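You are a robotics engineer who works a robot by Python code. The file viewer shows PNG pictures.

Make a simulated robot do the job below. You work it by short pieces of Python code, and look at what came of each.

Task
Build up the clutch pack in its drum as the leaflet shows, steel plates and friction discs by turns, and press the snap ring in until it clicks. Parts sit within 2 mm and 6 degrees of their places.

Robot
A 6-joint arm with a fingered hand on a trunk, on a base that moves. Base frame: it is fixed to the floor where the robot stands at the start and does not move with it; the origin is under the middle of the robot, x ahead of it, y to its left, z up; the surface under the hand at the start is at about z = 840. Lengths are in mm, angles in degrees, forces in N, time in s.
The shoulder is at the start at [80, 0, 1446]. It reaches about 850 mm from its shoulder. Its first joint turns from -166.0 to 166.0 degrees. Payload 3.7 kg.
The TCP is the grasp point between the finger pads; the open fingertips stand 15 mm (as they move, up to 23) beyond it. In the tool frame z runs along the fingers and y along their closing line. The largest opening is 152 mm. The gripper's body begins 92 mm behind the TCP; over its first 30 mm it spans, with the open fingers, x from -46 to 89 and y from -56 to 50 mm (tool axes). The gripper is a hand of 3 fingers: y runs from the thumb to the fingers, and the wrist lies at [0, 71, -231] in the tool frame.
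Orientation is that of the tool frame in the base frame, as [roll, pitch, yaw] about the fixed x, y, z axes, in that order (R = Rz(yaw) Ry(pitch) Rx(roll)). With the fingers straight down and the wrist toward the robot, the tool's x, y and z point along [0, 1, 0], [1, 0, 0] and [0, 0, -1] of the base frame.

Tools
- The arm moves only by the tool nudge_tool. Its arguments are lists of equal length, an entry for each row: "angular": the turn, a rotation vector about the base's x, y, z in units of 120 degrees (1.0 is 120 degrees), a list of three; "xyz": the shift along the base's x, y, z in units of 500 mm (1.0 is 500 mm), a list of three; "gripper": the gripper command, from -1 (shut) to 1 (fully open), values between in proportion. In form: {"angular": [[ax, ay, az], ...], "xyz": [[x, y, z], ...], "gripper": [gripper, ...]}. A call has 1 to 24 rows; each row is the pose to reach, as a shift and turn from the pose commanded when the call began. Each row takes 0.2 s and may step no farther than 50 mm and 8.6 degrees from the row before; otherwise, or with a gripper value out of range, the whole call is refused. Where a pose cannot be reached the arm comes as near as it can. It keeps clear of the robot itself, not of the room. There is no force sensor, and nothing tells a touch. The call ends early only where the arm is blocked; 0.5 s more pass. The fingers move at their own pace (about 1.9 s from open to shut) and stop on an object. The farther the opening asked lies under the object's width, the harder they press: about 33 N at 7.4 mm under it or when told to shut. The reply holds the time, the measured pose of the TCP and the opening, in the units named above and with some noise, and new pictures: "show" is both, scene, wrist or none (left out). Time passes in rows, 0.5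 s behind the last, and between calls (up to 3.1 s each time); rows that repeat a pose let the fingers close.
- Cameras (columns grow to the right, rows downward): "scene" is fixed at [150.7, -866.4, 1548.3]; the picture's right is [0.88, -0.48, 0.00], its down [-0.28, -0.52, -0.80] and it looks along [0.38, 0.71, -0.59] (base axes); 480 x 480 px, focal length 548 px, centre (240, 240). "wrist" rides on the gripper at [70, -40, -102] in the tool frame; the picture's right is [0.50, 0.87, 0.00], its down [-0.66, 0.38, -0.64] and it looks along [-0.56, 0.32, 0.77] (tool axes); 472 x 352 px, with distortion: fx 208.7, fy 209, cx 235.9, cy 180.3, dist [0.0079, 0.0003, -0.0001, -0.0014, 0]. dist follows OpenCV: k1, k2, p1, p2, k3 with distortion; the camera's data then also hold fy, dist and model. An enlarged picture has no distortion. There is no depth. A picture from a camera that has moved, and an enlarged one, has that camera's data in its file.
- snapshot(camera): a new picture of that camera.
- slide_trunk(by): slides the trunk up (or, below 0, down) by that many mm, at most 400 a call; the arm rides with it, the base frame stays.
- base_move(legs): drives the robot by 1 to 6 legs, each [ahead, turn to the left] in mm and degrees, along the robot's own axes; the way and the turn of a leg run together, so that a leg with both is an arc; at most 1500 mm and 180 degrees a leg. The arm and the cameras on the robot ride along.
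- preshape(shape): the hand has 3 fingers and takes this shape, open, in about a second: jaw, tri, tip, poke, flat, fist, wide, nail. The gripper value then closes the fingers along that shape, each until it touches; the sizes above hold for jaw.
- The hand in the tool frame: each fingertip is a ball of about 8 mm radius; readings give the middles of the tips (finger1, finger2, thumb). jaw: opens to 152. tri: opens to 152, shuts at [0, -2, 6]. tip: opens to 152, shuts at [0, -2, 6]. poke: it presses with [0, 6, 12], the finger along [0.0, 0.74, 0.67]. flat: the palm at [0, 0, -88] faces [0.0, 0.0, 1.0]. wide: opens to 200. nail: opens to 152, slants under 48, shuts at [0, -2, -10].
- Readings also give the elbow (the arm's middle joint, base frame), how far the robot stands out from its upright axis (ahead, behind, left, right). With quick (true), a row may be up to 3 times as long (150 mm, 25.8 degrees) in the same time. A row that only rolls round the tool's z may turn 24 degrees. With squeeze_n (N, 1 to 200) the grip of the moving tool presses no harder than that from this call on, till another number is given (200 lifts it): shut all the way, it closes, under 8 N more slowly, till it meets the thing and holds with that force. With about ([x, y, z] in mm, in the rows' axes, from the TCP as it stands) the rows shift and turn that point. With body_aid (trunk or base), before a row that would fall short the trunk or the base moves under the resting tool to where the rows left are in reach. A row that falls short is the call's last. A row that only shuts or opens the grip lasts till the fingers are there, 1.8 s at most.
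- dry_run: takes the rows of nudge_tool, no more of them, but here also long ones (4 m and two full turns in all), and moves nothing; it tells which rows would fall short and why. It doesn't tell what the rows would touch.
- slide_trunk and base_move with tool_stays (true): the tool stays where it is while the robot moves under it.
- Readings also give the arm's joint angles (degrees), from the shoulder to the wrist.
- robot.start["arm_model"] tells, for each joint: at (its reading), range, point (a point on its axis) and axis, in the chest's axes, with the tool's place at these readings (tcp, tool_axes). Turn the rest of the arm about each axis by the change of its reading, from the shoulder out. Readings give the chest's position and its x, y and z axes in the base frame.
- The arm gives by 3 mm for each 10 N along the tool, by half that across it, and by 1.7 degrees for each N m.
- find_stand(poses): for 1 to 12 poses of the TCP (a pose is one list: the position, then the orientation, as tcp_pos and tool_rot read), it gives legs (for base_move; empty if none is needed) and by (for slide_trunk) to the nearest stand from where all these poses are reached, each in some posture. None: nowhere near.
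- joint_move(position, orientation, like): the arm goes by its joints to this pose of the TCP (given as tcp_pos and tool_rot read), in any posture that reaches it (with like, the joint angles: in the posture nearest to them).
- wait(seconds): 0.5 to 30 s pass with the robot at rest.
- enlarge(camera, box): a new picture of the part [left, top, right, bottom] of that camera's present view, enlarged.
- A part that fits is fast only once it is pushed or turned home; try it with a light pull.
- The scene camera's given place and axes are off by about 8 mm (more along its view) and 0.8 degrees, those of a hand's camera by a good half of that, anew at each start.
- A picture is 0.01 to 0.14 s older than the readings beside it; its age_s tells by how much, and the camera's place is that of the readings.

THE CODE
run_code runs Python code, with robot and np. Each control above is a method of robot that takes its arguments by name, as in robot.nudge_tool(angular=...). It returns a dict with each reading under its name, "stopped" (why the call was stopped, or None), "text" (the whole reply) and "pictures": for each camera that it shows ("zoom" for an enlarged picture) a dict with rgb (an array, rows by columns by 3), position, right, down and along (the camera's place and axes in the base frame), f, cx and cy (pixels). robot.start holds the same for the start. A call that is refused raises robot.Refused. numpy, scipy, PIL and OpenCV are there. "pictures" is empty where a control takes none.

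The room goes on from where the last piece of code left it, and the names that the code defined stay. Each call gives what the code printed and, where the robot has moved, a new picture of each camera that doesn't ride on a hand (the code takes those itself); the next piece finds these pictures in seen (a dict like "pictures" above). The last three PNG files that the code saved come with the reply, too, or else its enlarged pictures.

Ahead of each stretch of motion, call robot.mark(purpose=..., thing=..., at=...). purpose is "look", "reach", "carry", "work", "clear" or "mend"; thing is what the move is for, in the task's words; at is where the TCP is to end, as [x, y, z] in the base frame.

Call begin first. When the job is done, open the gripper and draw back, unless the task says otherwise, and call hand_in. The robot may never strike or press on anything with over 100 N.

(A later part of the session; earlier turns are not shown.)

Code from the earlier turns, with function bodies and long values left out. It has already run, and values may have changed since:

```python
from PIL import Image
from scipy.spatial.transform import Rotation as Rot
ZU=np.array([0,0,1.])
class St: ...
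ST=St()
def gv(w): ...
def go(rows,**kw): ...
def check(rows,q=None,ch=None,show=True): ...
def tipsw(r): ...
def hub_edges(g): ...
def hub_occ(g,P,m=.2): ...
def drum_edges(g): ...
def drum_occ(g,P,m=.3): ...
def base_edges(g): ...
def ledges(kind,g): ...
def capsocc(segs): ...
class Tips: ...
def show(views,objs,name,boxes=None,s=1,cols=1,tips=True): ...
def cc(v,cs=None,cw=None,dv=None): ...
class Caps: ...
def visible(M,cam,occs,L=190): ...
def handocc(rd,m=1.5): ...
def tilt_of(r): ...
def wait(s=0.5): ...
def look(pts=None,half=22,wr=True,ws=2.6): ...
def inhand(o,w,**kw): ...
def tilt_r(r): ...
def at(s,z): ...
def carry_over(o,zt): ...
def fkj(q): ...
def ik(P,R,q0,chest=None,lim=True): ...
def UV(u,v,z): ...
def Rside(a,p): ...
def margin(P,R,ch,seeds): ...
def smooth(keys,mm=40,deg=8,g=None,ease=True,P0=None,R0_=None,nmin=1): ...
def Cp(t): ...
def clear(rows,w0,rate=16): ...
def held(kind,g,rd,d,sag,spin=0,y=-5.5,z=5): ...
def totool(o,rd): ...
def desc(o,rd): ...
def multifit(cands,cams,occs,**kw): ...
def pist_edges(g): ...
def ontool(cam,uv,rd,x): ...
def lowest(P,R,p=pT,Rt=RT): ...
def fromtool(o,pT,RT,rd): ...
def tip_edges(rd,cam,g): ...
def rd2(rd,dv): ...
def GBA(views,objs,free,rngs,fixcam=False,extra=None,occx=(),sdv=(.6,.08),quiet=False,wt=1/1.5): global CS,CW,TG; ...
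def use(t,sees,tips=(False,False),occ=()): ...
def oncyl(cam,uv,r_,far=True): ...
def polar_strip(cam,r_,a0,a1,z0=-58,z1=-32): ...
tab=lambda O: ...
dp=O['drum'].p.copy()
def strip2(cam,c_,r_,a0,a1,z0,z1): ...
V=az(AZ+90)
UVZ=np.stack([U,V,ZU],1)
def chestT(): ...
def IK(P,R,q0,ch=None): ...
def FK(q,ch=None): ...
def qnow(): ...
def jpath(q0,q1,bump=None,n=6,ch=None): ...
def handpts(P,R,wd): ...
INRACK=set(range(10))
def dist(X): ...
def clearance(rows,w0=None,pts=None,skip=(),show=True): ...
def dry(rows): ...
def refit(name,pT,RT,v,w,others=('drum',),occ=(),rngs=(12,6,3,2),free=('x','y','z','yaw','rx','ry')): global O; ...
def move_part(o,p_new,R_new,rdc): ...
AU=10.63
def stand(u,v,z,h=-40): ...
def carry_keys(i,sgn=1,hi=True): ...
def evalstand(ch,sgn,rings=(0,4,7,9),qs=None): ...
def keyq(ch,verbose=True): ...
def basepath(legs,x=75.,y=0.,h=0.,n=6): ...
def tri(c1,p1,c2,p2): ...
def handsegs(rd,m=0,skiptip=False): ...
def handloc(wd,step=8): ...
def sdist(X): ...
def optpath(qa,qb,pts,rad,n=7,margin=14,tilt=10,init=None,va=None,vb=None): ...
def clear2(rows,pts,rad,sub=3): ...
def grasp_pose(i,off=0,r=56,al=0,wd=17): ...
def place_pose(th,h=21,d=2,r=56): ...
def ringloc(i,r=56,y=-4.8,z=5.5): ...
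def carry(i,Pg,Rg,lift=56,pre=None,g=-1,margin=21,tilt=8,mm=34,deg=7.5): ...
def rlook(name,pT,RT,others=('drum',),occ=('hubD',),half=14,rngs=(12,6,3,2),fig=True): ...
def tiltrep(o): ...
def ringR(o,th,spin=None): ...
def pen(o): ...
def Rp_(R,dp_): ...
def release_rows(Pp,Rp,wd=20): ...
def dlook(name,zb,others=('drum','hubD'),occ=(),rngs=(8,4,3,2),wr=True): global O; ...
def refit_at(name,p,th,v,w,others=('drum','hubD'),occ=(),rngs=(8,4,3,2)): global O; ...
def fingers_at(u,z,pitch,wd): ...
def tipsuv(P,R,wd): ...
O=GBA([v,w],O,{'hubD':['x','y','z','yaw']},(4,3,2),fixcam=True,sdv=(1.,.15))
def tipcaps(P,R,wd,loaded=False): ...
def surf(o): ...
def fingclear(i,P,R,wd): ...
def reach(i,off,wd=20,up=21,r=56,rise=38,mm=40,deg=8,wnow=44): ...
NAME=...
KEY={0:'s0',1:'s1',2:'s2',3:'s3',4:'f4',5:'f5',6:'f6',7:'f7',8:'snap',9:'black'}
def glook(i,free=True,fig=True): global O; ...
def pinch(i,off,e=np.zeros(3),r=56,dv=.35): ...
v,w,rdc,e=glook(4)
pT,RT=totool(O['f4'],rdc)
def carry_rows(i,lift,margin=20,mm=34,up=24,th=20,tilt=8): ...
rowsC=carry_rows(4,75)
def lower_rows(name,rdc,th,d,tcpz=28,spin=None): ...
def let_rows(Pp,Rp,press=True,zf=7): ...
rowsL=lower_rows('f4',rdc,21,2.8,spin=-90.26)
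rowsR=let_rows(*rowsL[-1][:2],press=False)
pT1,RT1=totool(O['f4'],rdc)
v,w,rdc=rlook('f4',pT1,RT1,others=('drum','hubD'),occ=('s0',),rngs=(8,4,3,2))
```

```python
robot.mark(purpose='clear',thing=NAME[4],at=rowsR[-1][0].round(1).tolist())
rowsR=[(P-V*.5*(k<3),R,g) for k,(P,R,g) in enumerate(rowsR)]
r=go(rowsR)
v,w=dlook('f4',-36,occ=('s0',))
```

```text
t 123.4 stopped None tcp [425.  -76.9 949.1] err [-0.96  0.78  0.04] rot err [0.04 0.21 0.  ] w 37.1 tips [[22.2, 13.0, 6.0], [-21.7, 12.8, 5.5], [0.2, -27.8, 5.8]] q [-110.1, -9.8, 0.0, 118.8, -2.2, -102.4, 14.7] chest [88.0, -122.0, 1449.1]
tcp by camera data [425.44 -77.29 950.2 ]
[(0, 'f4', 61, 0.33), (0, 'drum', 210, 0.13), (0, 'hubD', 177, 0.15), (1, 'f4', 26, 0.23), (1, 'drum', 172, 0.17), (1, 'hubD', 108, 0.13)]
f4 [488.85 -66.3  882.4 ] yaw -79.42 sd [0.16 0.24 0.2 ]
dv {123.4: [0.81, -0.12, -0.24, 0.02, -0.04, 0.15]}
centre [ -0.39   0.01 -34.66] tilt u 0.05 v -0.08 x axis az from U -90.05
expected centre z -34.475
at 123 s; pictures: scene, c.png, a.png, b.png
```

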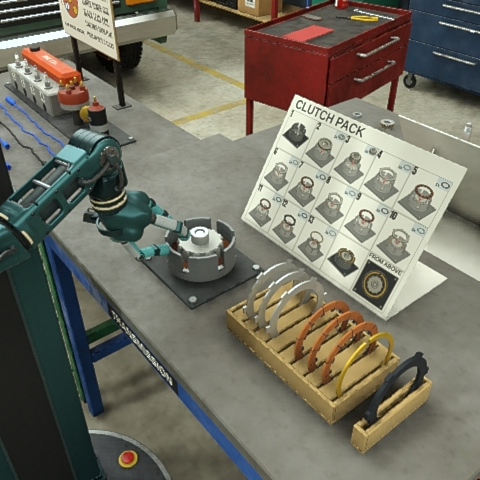

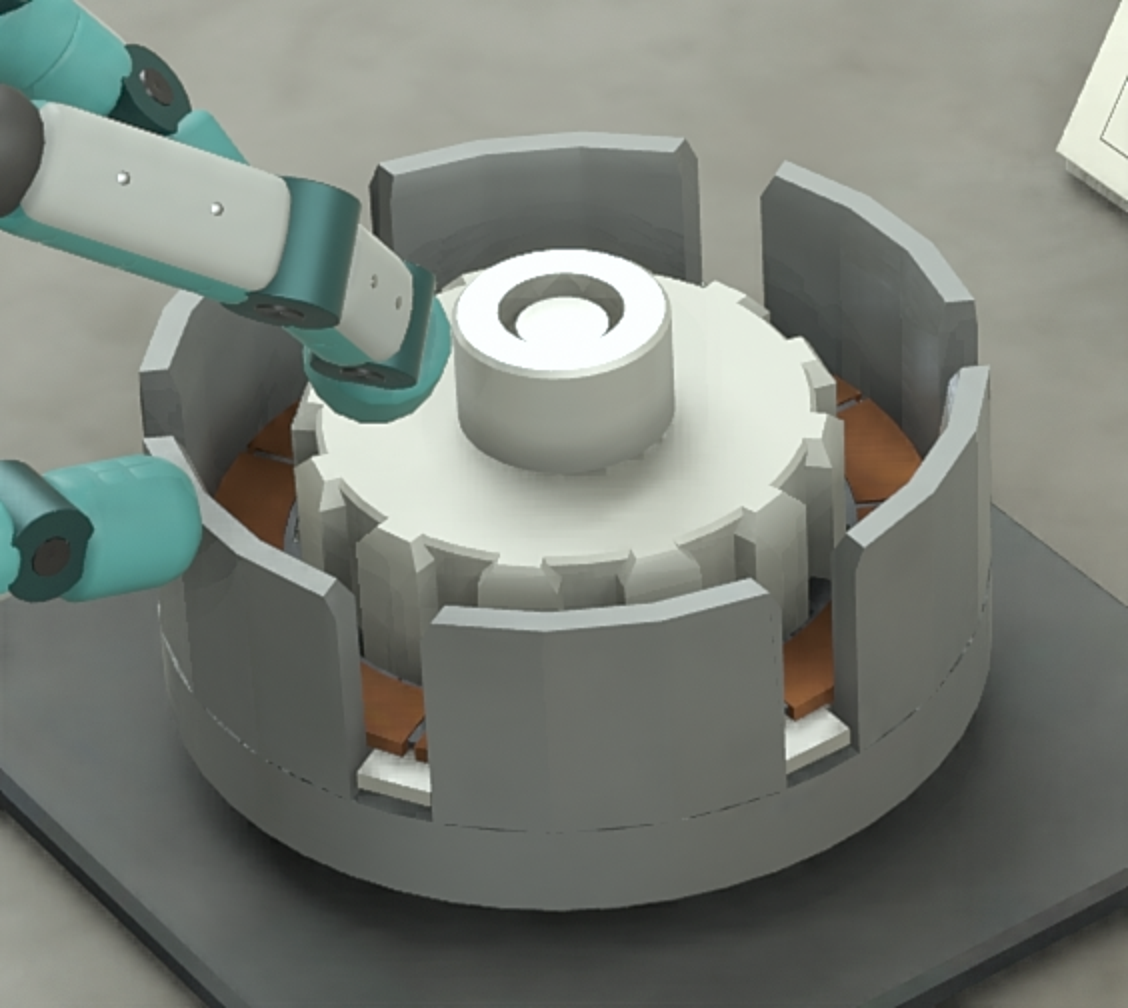

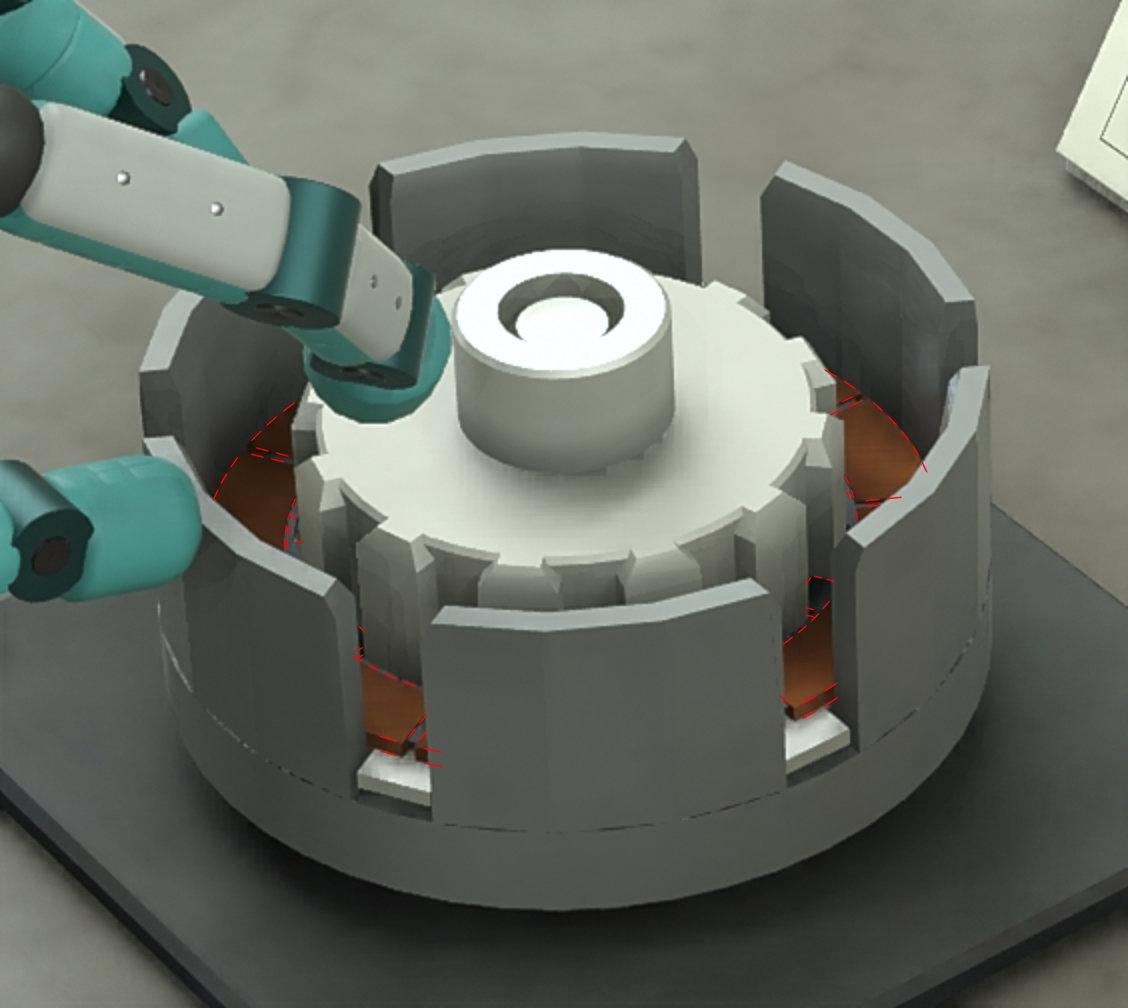

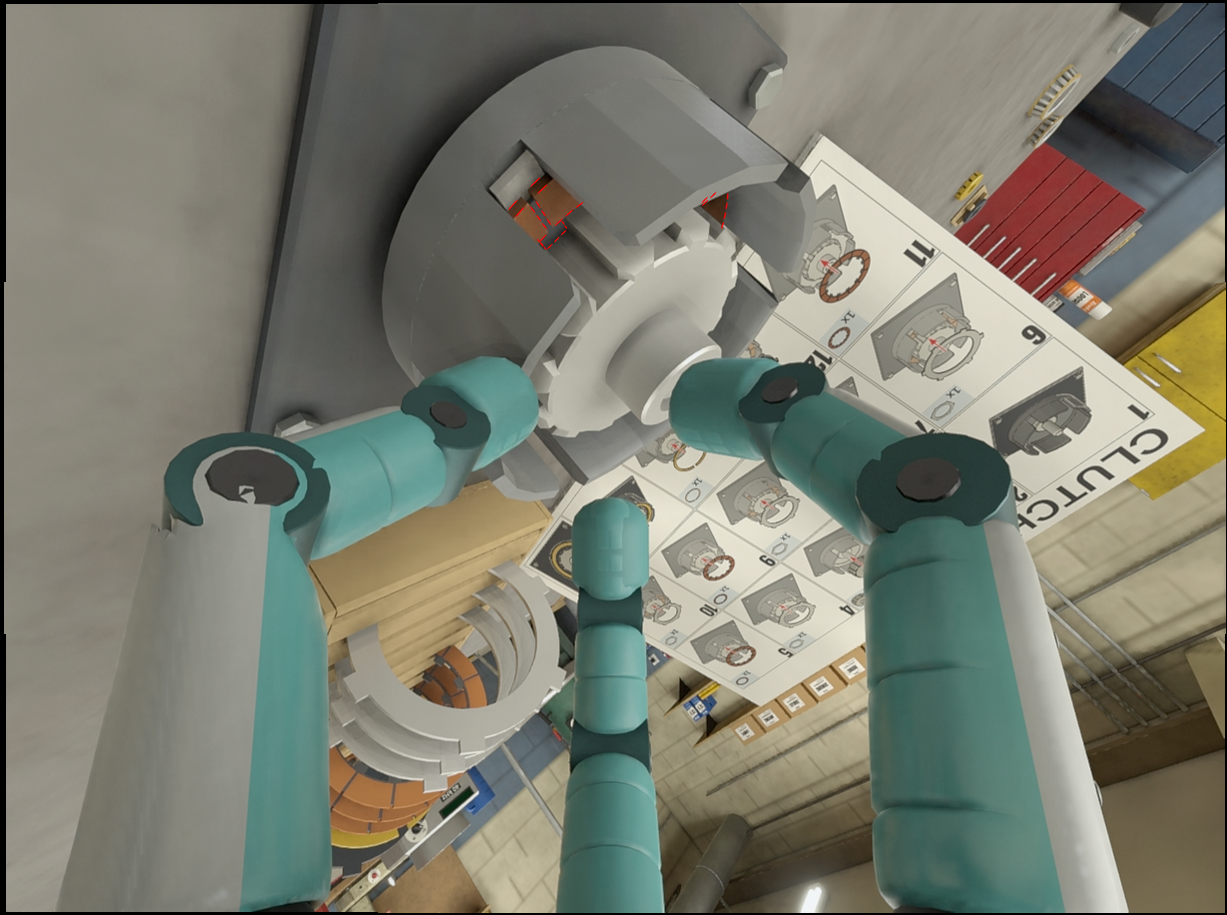

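```python
def fetch(i,off,r=56,dv=.35):
    rows,Pg,Rg=reach(i,off,r=r); Pg=Pg+V*dv; g=rows[-1][2]
    rows+=[(Pg-Rg[:,2]*11,Rg,g),(Pg-Rg[:,2]*3,Rg,g),(Pg,Rg,g),(Pg,Rg,g),(Pg,Rg,-1),(Pg,Rg,-1),(Pg,Rg,-1)]
    print('finger room',fingclear(i,Pg,Rg,20),'rows',len(rows))
    return rows,Pg
rows,Pg=fetch(1,0,56.3)
robot.mark(purpose='reach',thing=NAME[1],at=Pg.round(1).tolist())
r=go(rows); v,w,rdc,e=glook(1); pT,RT=totool(O['s1'],rdc); print(pT,RT.round(3))
```

```text
ik 0.0 0.0 cost 10.0 rows 15 clear [15 17 26 34 41 50 63 61 44 28 19 18 20 17  5]
z [959, 969, 977, 983, 989, 994, 998, 1003, 1007, 1009, 1010, 1010, 1009, 1004, 991]
rows 15 max err 0.0 min [-110.  -10.   88.  -40. -112. -113.] max [ -83.   25.  124.   -3. -101.   12.] end [ -85.   24.   88.  -40. -101. -112.] max step 12.4
dry: every row is in reach
finger room {2: [34.0, 34.0, 2.0]} rows 22
t 128.7 stopped None tcp [ 537.3 -265.   969.9] err [ 0.22  1.38 -0.43] rot err [-0.39 -0.07  0.07] w 2.0 tips [[4.7, 2.0, 4.9], [-2.3, 2.3, 3.0], [0.6, -11.2, 6.6]] q [-85.0, 23.6, 0.0, 85.0, -40.1, -97.9, -109.5] chest [87.4, -119.8, 1447.9]
tcp by camera data [ 536.99 -266.1   970.42]
[(0, 's1', 113, 0.1), (0, 's2', 175, 0.12), (0, 's3', 173, 0.09), (1, 's1', 120, 0.09), (1, 's2', 114, 0.16), (1, 's3', 154, 0.1)]
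s1 [ 538.02 -270.49  908.26] yaw 10.12 sd [0.09 0.13 0.19]
dv {128.7: [0.04, -0.84, 0.01, 0.15, 0.0, 0.0]}
true-cmd (u,v,z) [ 0.36  0.49 -0.41] [-0.26 -0.03  0.07]
ring moved [0.17 0.27 0.03] [ 0.03 -0.01 -0.47]
tips - ring [[-4.5, 6.7, 56.7], [2.5, 7.0, 58.6], [-0.4, -6.5, 55.1]]
[ 0.22 -4.42 61.68] [[-1.    0.    0.01]
 [-0.01 -0.01 -1.  ]
 [-0.   -1.    0.01]]
at 129 s; pictures: scene, a.png, b.png
```

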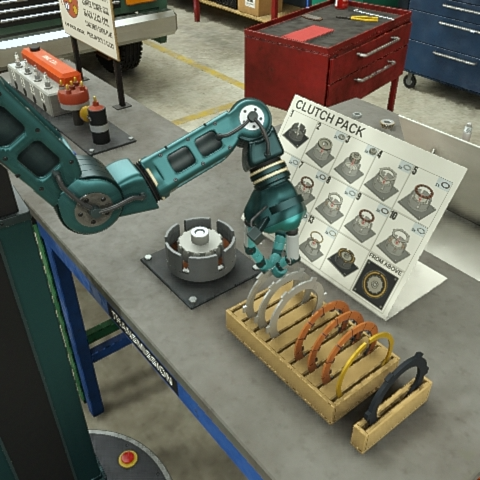

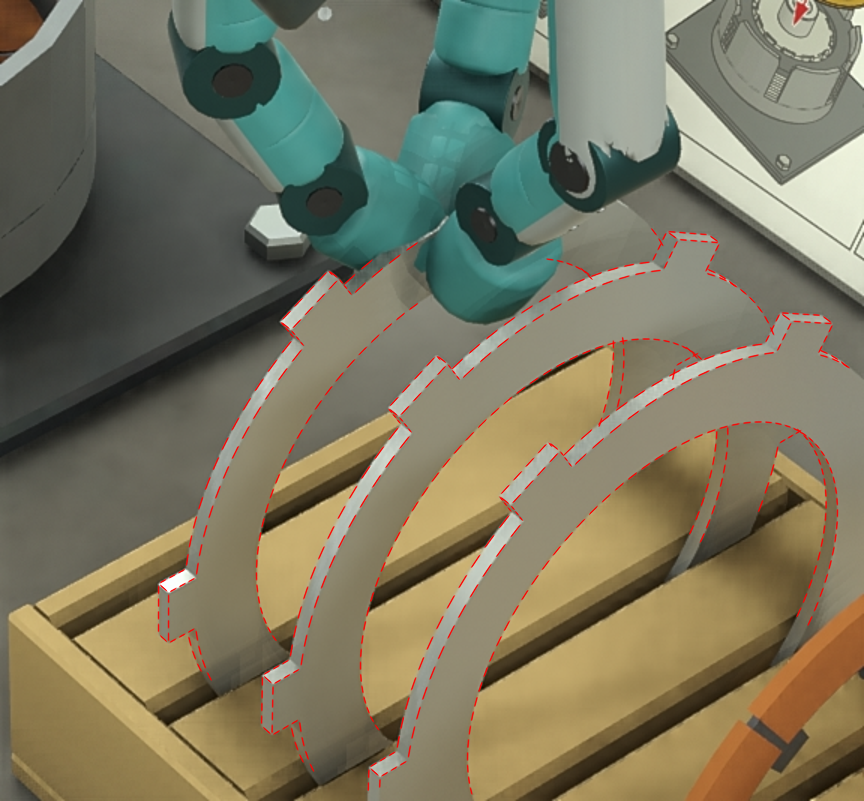

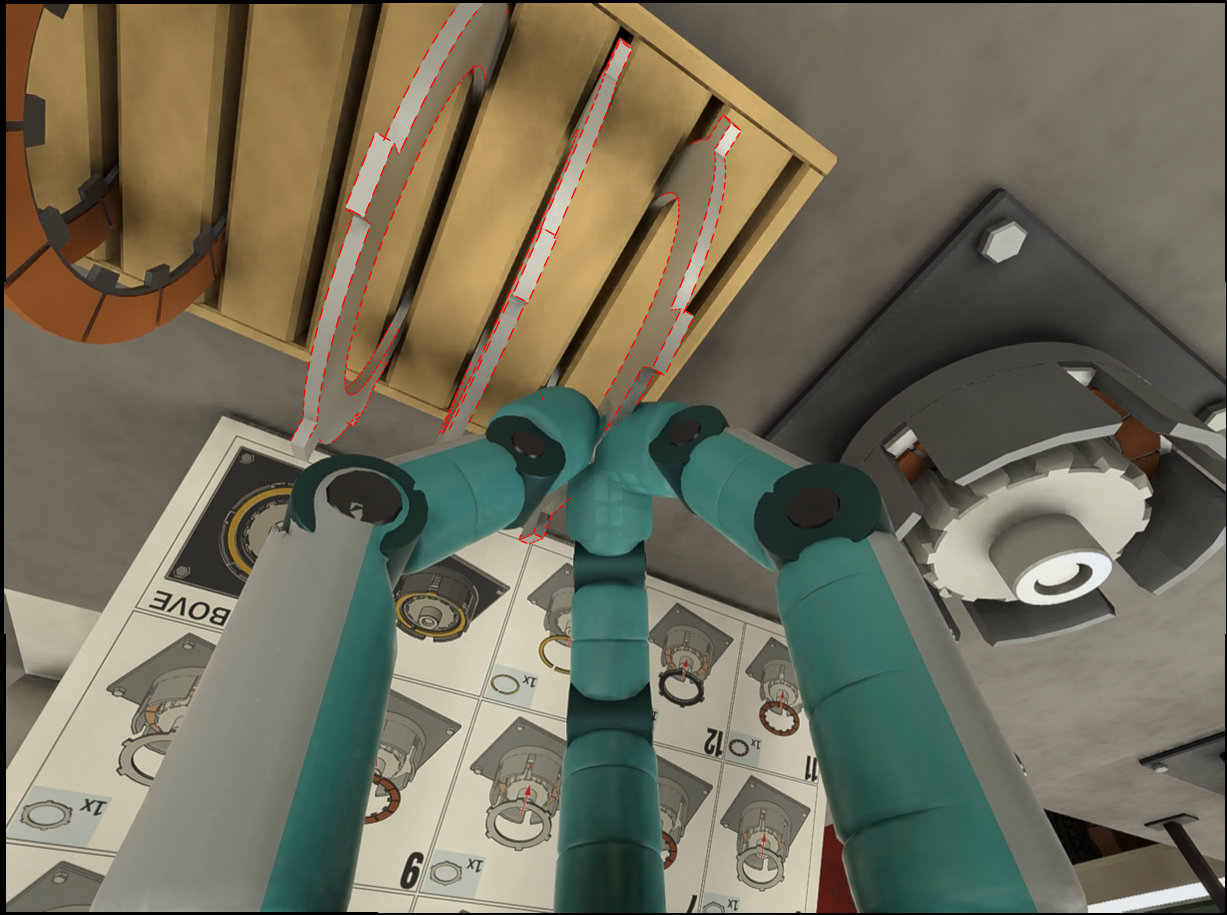

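```python
rowsC=carry_rows(1,56,margin=21,mm=30)
robot.mark(purpose='carry',thing=NAME[1],at=place_pose(20)[0].round(1).tolist())
r=go(rowsC)
v,w,rdc=rlook('s1',pT,RT,others=('drum','hubD'),occ=('f4',)); tiltrep(O['s1'])
```

```text
ik 0.0 0.0 cost 10.6 rows 20 clear [-26 -16   8  20  25  28  39  37  24  19  21  24  26  26  26  25  25  26  20   5]
x tilt [0, 0, -1, -3, -5, -6, -7, -8, -8, -8, -7, -7, -6, -6, -5, -4, -2, -1, 0, 0]
z [984, 1013, 1029, 1032, 1032, 1032, 1032, 1030, 1029, 1029, 1027, 1022, 1018, 1013, 1008, 1003, 998, 994, 984, 970]
rows 20 max err 0.0 min [-114.  -21.   87.  -41. -112. -117.] max [-67.  27. 124.  13. -68.  21.] end [-114.  -21.  118.  -11.  -68.   21.] max step 19.3
dry: every row is in reach
t 133.1 stopped None tcp [435.7 -76.5 969.7] err [-0.62 -0.33 -0.38] rot err [-0.35  0.24 -0.03] w 1.8 tips [[4.7, 2.0, 4.9], [-2.3, 2.3, 3.0], [0.6, -11.2, 6.6]] q [-115.1, -20.9, 0.0, 117.8, -11.1, -68.7, 21.6] chest [87.3, -119.6, 1447.9]
tcp by camera data [436.52 -77.04 970.35]
[(0, 's1', 266, 0.16), (0, 'drum', 176, 0.14), (0, 'hubD', 157, 0.15), (1, 's1', 213, 0.16), (1, 'drum', 160, 0.22), (1, 'hubD', 141, 0.23)]
s1 [492.37 -65.91 945.54] yaw -79.96 sd [0.07 0.07 0.05]
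dv {133.1: [0.62, 0.22, 0.23, 0.09, -0.05, -0.02]}
true tcp - cmd [ 0.   -0.11 -0.15] part - drum (u,v,z) [ 3.14 -0.26 28.49]
in tool [-0.01 -3.71 61.89] turn in pinch (x sag,y spin,z roll) [-0.72 -0.28  0.26]
centre [ 3.14 -0.26 28.49] tilt u 18.69 v -0.67 x axis az from U -90.51
at 133 s; pictures: scene, a.png, b.png
```

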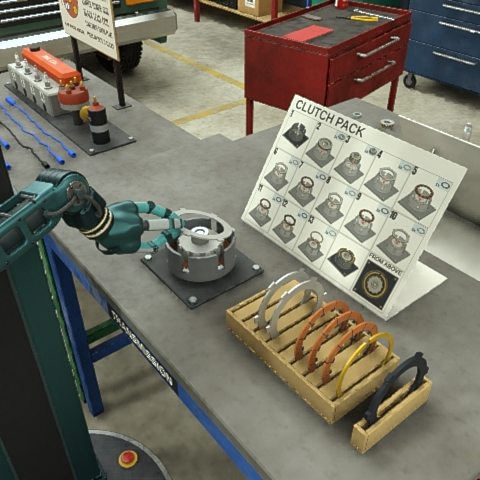

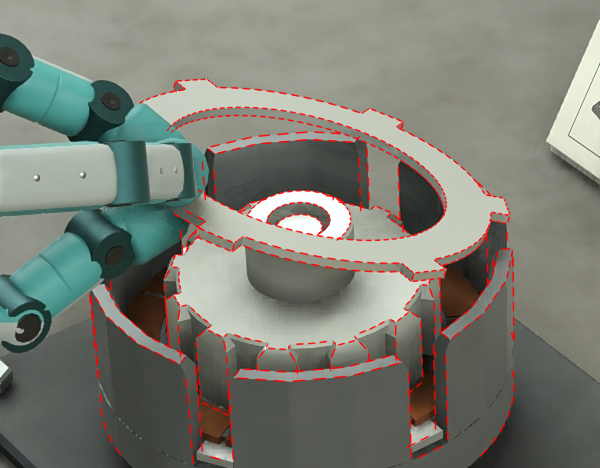

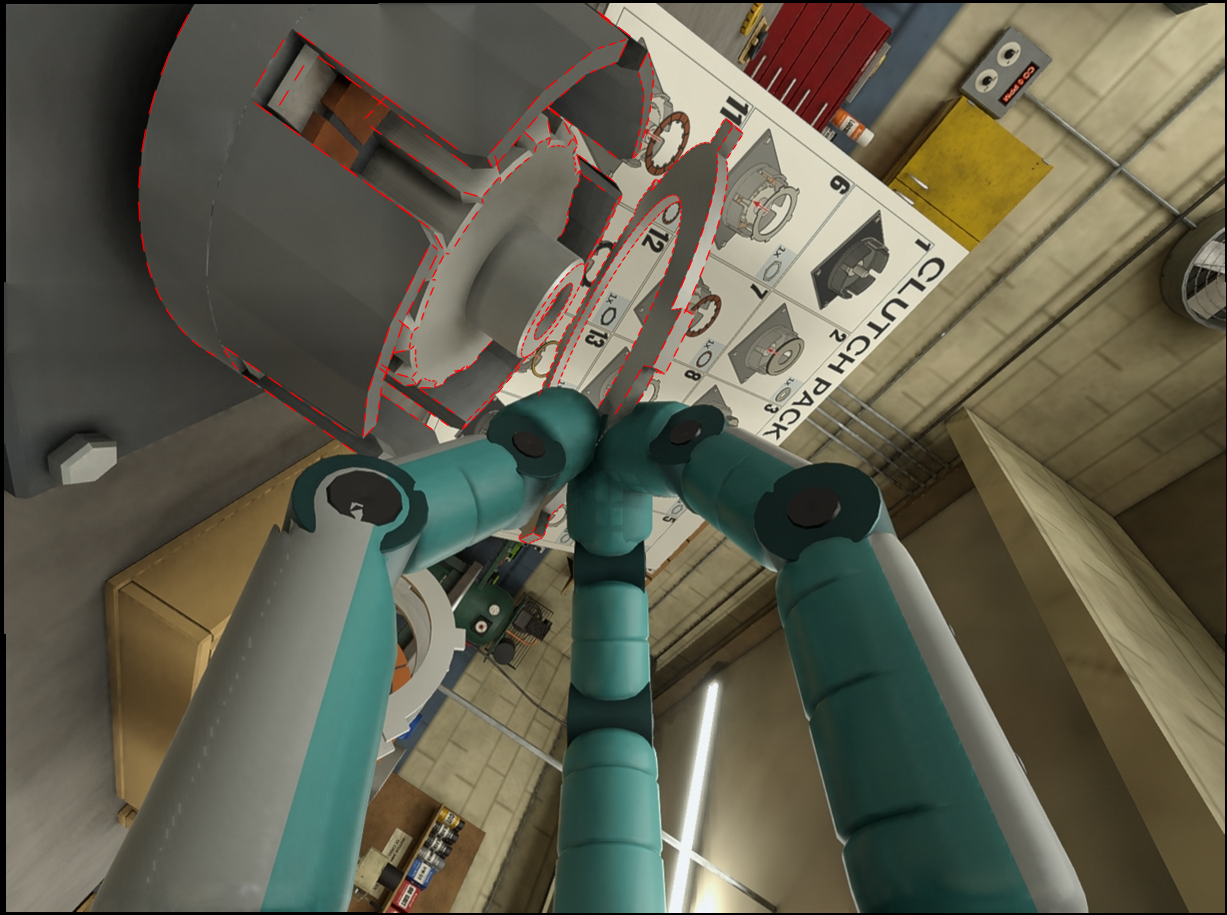

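```python
rowsL=lower_rows('s1',rdc,19.5,2.1,spin=-90); rowsR=let_rows(*rowsL[-1][:2],press=False)
check(rowsL+rowsR); dry(rowsL+rowsR)
r=go(rowsL+rowsR)
v,w=dlook('s1',-33,occ=('f4',))
```

```text
tcp [-54.53  -0.12  28.  ] ring centre z 2.7 turn [-0.47  0.81  0.59]
rows 10 max err 0.0 min [-114.  -21.  113.  -10. -102.   14.] max [-109.  -10.  119.   -2.  -64.   20.] end [-109.  -10.  119.   -2. -102.   14.] max step 12.7
dry: every row is in reach
t 135.7 stopped None tcp [426.2 -78.2 949.7] err [ 0.16 -0.08  0.64] rot err [-0.25 -0.05  0.12] w 37.9 tips [[22.6, 13.5, 5.6], [-23.1, 12.8, 5.9], [0.4, -27.6, 5.6]] q [-109.7, -9.8, 0.0, 118.8, -2.0, -102.5, 14.0] chest [87.2, -119.6, 1447.9]
tcp by camera data [425.22 -78.08 949.96]
[(0, 's1', 39, 0.66), (0, 'drum', 204, 0.13), (0, 'hubD', 156, 0.16), (1, 's1', 27, 0.43), (1, 'drum', 167, 0.17), (1, 'hubD', 96, 0.14)]
s1 [489.24 -66.54 885.33] yaw -79.55 sd [0.19 0.28 0.24]
dv {135.7: [-0.16, 0.32, -0.59, 0.03, 0.06, 0.14]}
centre [ -0.05  -0.3  -31.72] tilt u 0.27 v 0.76 x axis az from U -90.18
expected centre z -31.475
at 136 s; pictures: scene, c.png, a.png, b.png
```

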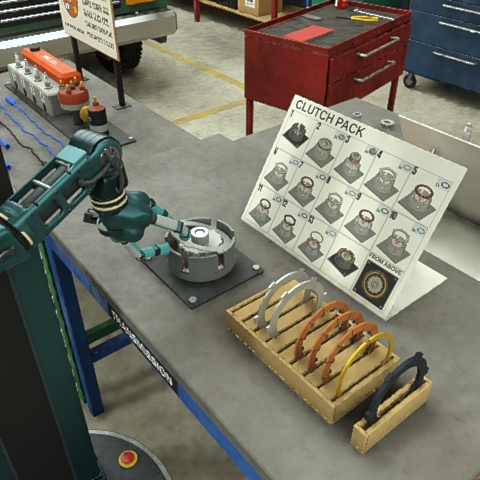

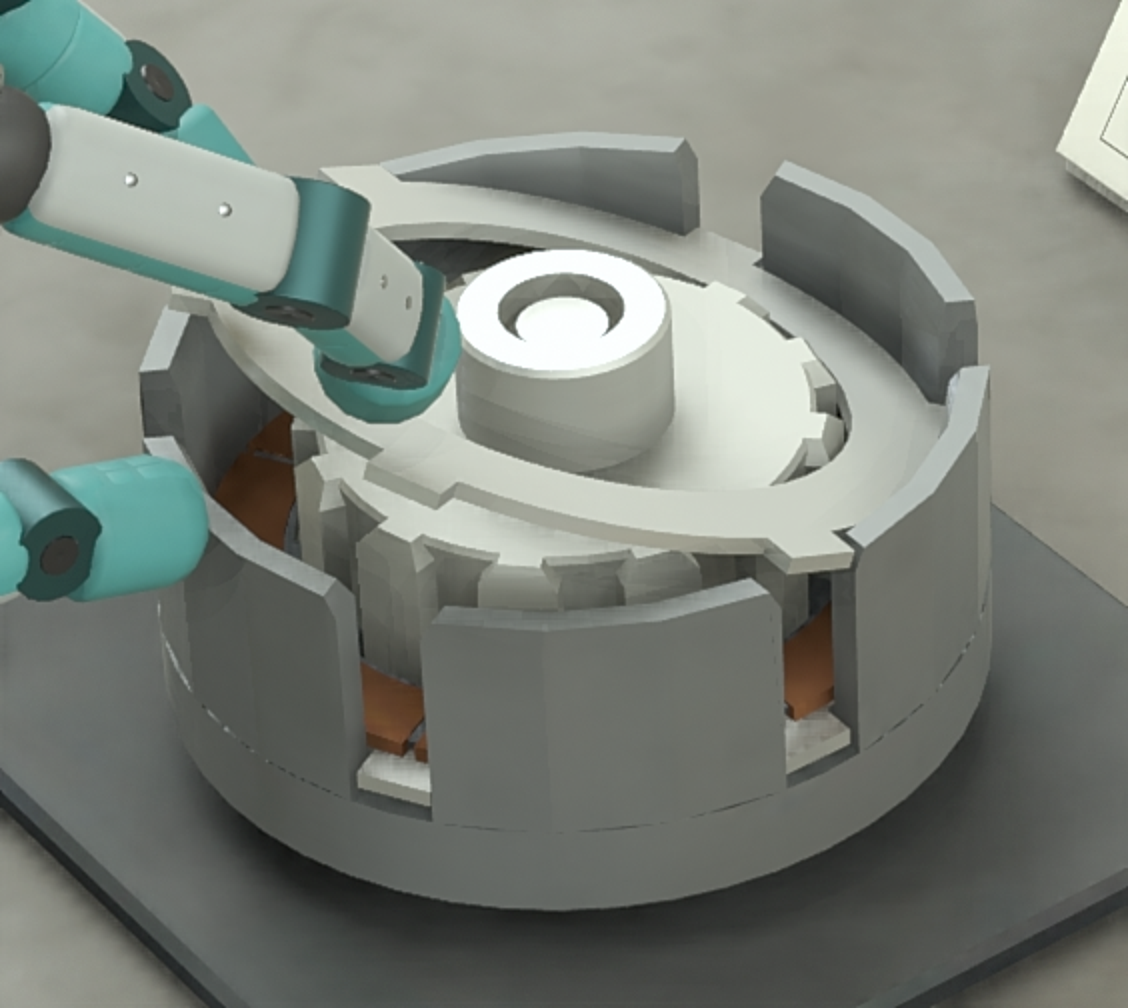

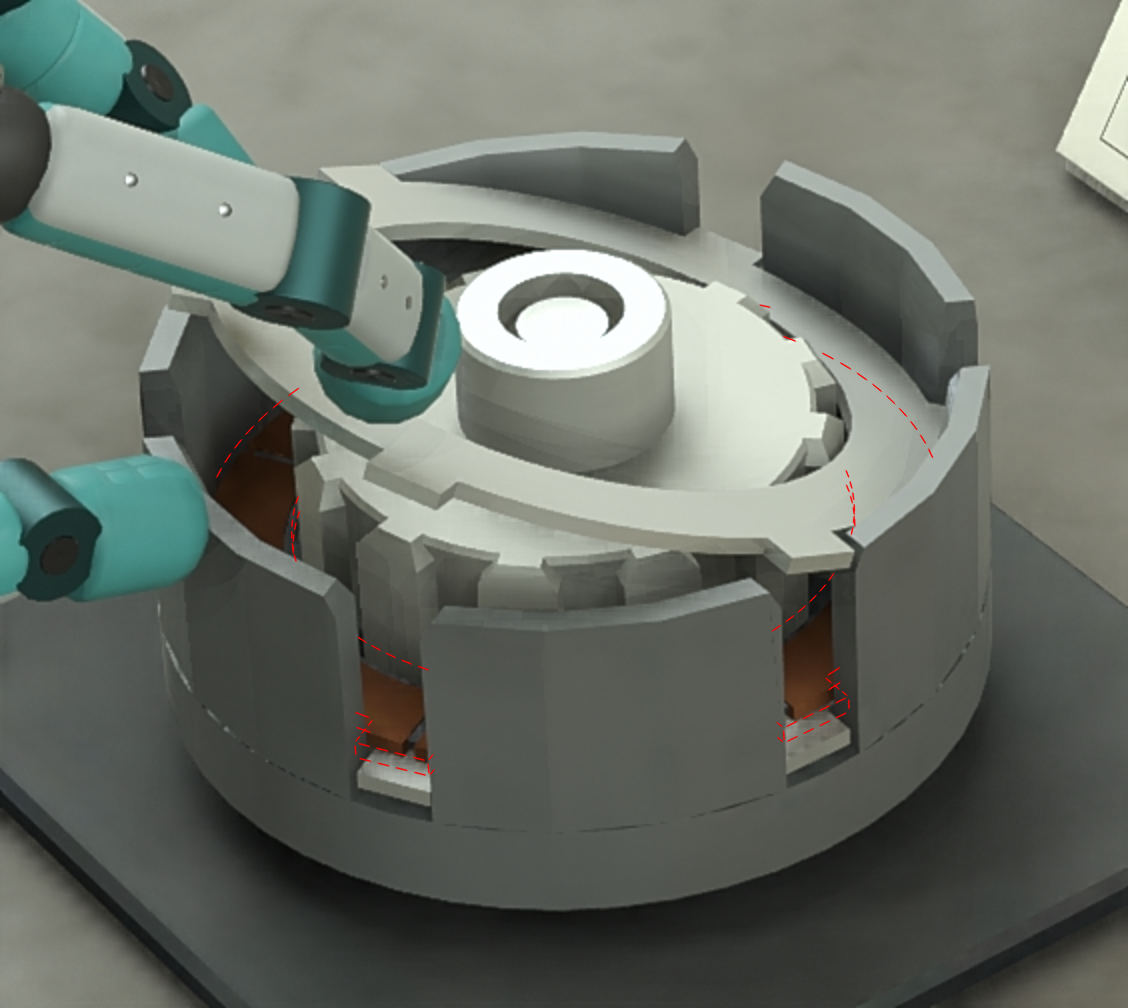

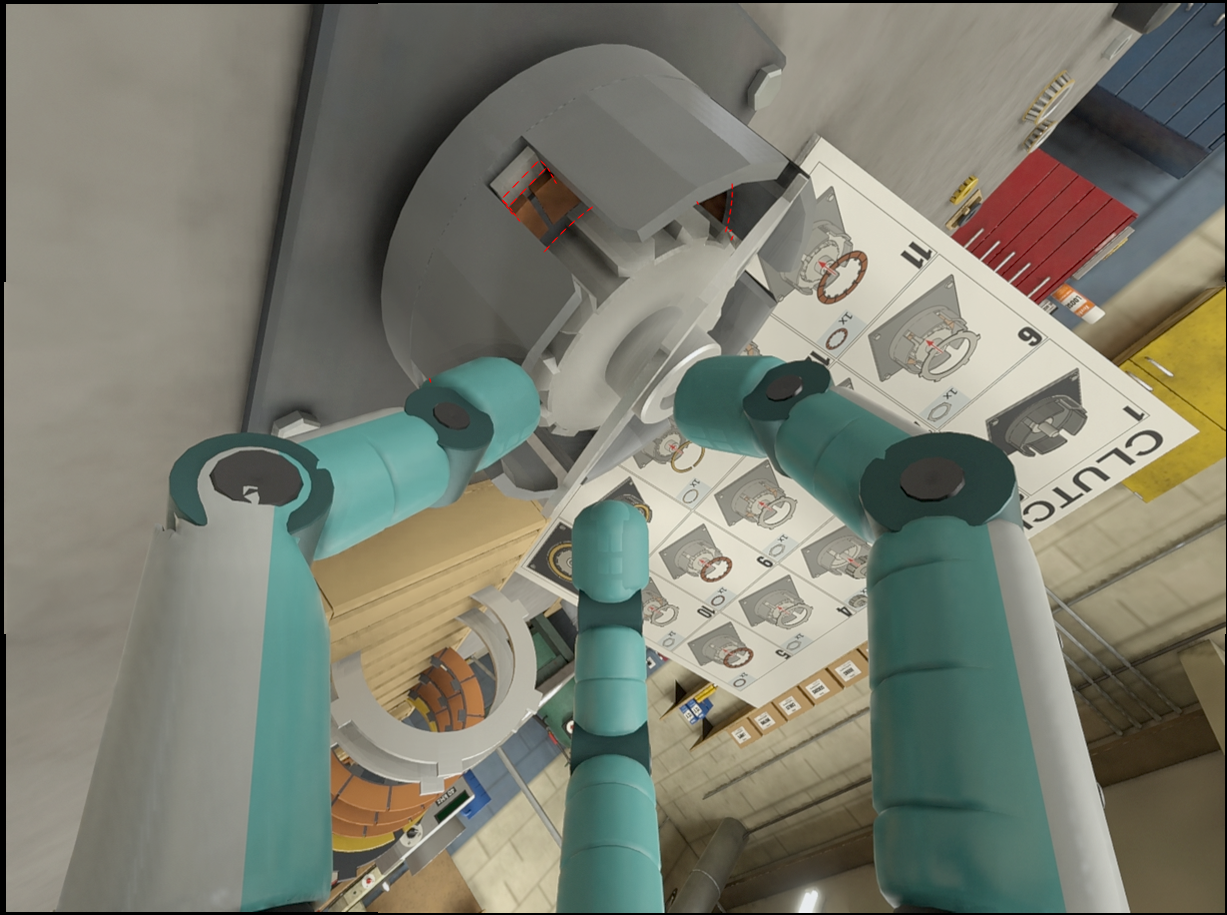

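```python
rows=let_rows(*rowsL[-1][:2],press=True)[5:]
robot.mark(purpose='work',thing=NAME[1],at=rows[-1][0].round(1).tolist())
r=go(rows)
v,w=dlook('s1',-33,occ=('f4',))
```

```text
t 136.7 stopped None tcp [427.  -77.5 919. ] err [-0.02  0.41  0.24] rot err [-0.28 -0.15  0.27] w 44.1 tips [[26.0, 15.1, 5.8], [-25.7, 14.9, 5.7], [-0.1, -30.0, 6.2]] q [-108.6, -6.6, 0.0, 111.6, -0.5, -104.0, 13.4] chest [86.5, -120.5, 1449.0]
tcp by camera data [425.03 -77.22 919.  ]
[(0, 's1', 75, 0.26), (0, 'drum', 226, 0.14), (0, 'hubD', 157, 0.17), (1, 's1', 39, 0.2), (1, 'drum', 144, 0.18), (1, 'hubD', 103, 0.14)]
s1 [488.8  -66.6  885.59] yaw -79.45 sd [0.1  0.16 0.13]
dv {136.7: [-1.14, 0.26, -0.1, 0.06, 0.01, 0.02]}
centre [ -0.49  -0.27 -31.47] tilt u -0.05 v -0.03 x axis az from U -90.08
expected centre z -31.475
at 137 s; pictures: scene, c.png, a.png, b.png
```

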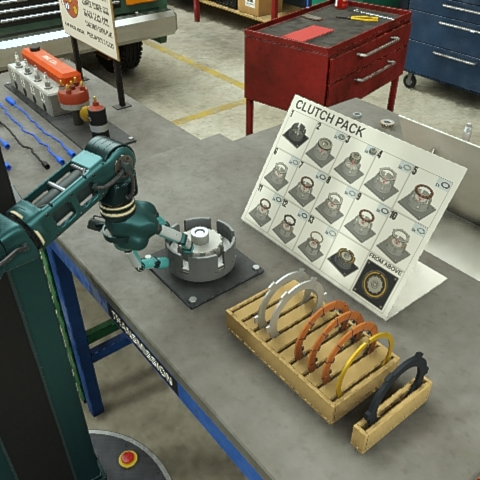

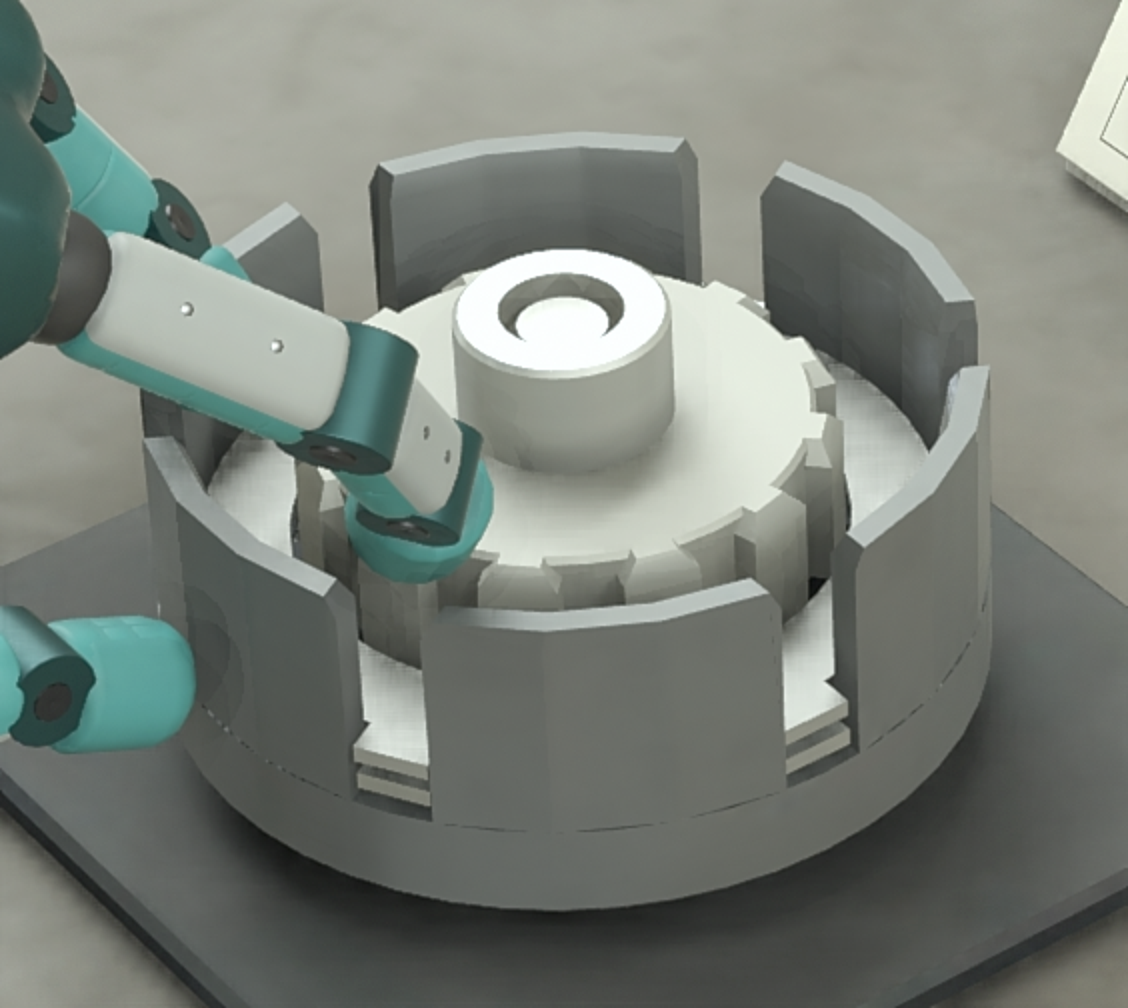

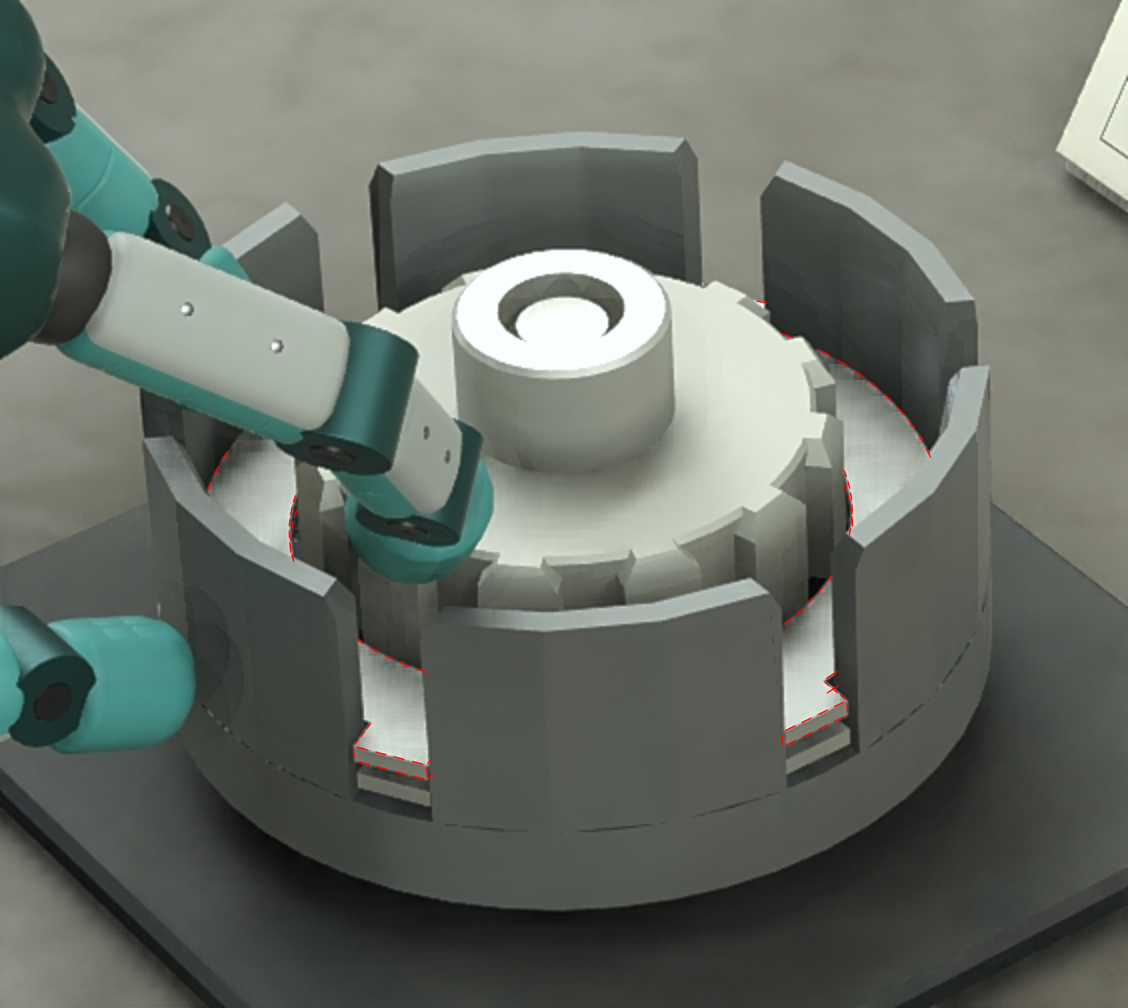

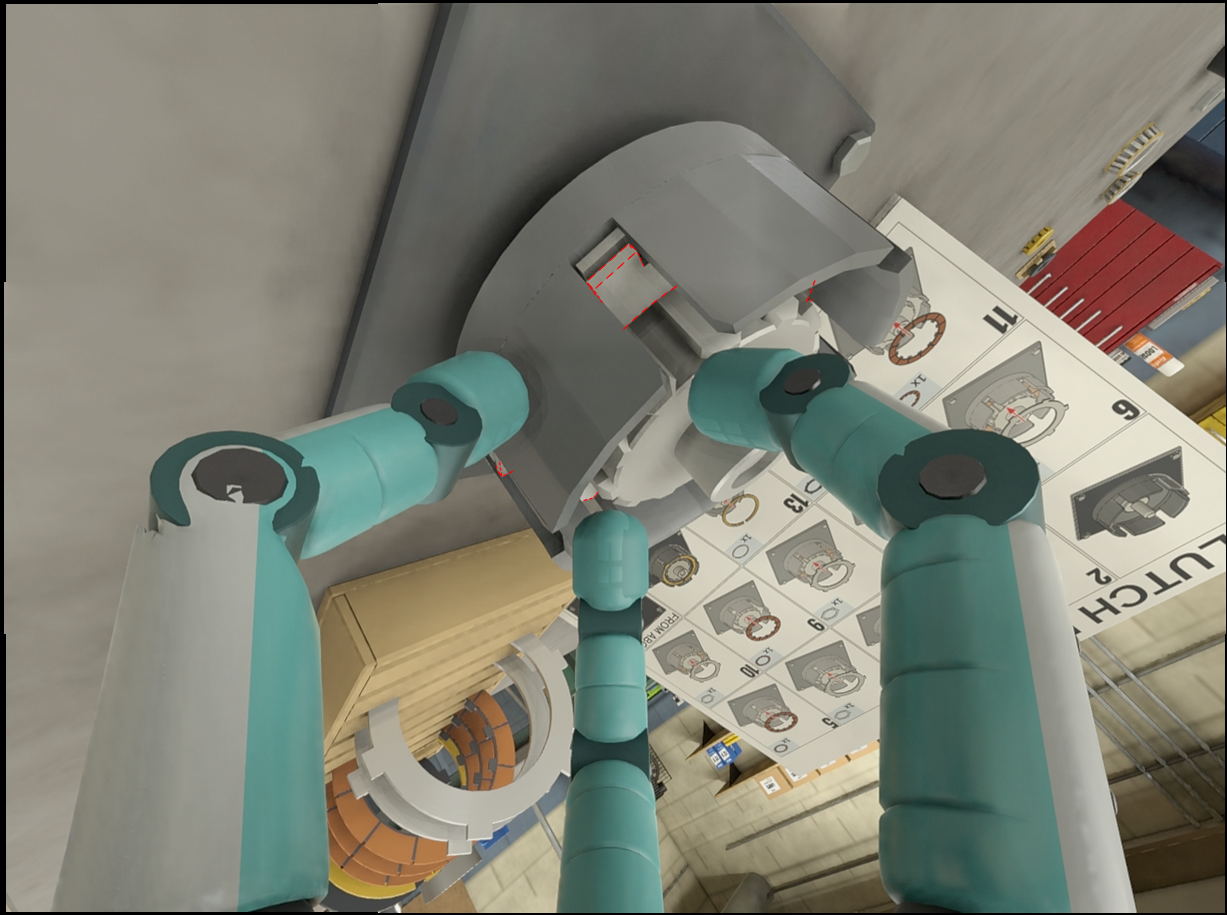

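```python
def pick_carry(i,off,r,lift,below,mm=34,margin=20):
    global pT,RT
    rows,Pg=fetch(i,off,r)
    robot.mark(purpose='reach',thing=NAME[i],at=Pg.round(1).tolist())
    go(rows); v,w,rdc,e=glook(i,fig=False); pT,RT=totool(O[KEY[i]],rdc); print('in tool',pT)
    assert abs(pT[0])<2.5 and abs(pT[1]+4.7)<2.5 and abs(pT[2]-r-5)<2 and 1<ST.last['gripper_width']<9
    rowsC=carry_rows(i,lift,margin=margin,mm=mm)
    robot.mark(purpose='carry',thing=NAME[i],at=place_pose(20)[0].round(1).tolist())
    go(rowsC)
    v,w,rdc=rlook(KEY[i],pT,RT,others=('drum','hubD'),occ=(below,),fig=False); tiltrep(O[KEY[i]])
    show([v],[O[KEY[i]],O['drum'],O['hubD']],'a.png',tips=False,s=1.5)
    return v,w,rdc
O=GBA([v,w],O,{'hubD':['x','y','z','yaw']},(4,3,2),fixcam=True,sdv=(1.,.15))
v,w,rdc=pick_carry(5,7.5,55.8,70,'s1')
```

```text
[(0, 's1', 75, 0.25), (0, 'drum', 226, 0.14), (0, 'hubD', 157, 0.18), (1, 's1', 39, 0.21), (1, 'drum', 144, 0.18), (1, 'hubD', 103, 0.14)]
hubD [489.18 -66.33 879.19] yaw -139.62 sd [0.07 0.09 0.08]
dv {136.7: [-1.14, 0.25, -0.1, 0.06, 0.01, 0.02]}
ik 0.0 0.0 cost 16.1 rows 15 clear [ 0  4 20 28 38 56 71 40 19 19 20 23 24 20  8]
z [937, 962, 970, 977, 985, 991, 997, 1001, 1005, 1008, 1008, 1008, 1007, 1002, 988]
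rows 15 max err 0.0 min [-108.   -7.   87.  -32. -113. -120.] max [-66.  25. 124.  -0. -86.  13.] end [ -68.   24.   87.  -32.  -86. -120.] max step 15.1
dry: every row is in reach
finger room {6: [34.0, 34.0, 2.2]} rows 22
t 142.0 stopped None tcp [ 549.7 -386.6  969.3] err [-1.55 -0.72  1.4 ] rot err [-0.14  0.18  0.46] w 2.8 tips [[3.2, 2.4, 3.7], [-3.1, 1.8, 1.2], [-0.1, -10.7, 7.5]] q [-67.9, 23.9, 0.0, 83.7, -32.2, -82.3, -117.7] chest [87.2, -119.9, 1449.3]
tcp by camera data [ 551.39 -386.96  968.25]
[(0, 'f5', 127, 0.17), (0, 'f6', 209, 0.13), (0, 'f7', 167, 0.13), (1, 'f5', 101, 0.14), (1, 'f6', 157, 0.31), (1, 'f7', 219, 0.25)]
f5 [ 559.63 -388.83  906.81] yaw 10.51 sd [0.13 0.16 0.25]
dv {142.0: [1.49, 0.17, -1.29, 0.06, 0.02, 0.0]}
true-cmd (u,v,z) [-0.16 -0.53  0.11] [-0.03  0.21  0.46]
ring moved [-0.34  0.04 -0.02] [ 0.7   0.89 -0.02]
tips - ring [[-10.6, 6.3, 57.1], [-4.6, 5.7, 60.4], [-6.7, -6.8, 53.8]]
in tool [ 0.01 -3.94 61.71]
ik 0.0 0.0 cost 20.0 rows 21 clear [-26 -15  17  28  34  24  19  17  26  30  46  60  49  48  58  47  39  33  30  22   5]
x tilt [-7, -7, -7, -8, -8, -8, -8, -8, -8, -8, -8, -8, -7, -7, -6, -5, -4, -3, -2, 0, 0]
z [984, 1017, 1045, 1062, 1076, 1089, 1093, 1091, 1086, 1078, 1067, 1057, 1047, 1037, 1028, 1019, 1011, 1004, 999, 986, 970]
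rows 21 max err 0.0 min [-114.  -21.   80.  -32. -113. -124.] max [-57.  42. 124.  11. -68.  21.] end [-114.  -21.  118.  -11.  -68.   21.] max step 17.0
dry: every row is in reach
t 146.6 stopped None tcp [435.8 -76.2 970.3] err [-0.52 -0.03  0.22] rot err [ 0.02 -0.1   0.07] w 2.8 tips [[3.2, 2.3, 3.0], [-3.1, 1.8, 1.2], [-0.1, -10.7, 7.5]] q [-115.1, -21.0, 0.0, 117.8, -11.0, -68.3, 21.7] chest [87.4, -119.9, 1449.3]
tcp by camera data [433.89 -77.75 970.45]
[(0, 'f5', 327, 0.2), (0, 'drum', 177, 0.13), (0, 'hubD', 157, 0.16), (1, 'f5', 237, 0.4), (1, 'drum', 162, 0.19), (1, 'hubD', 138, 0.15)]
f5 [491.66 -64.88 945.98] yaw -78.52 sd [0.07 0.07 0.06]
dv {146.6: [-0.2, 0.23, -0.25, 0.0, 0.08, -0.05]}
true tcp - cmd [-0.72  0.2  -0.03] part - drum (u,v,z) [ 2.64  0.88 28.92]
in tool [ 0.52 -3.64 61.9 ] turn in pinch (x sag,y spin,z roll) [-0.38  0.42  0.03]
centre [ 2.64  0.88 28.92] tilt u 18.38 v -0.67 x axis az from U -88.99
at 147 s; pictures: scene, a.png
```

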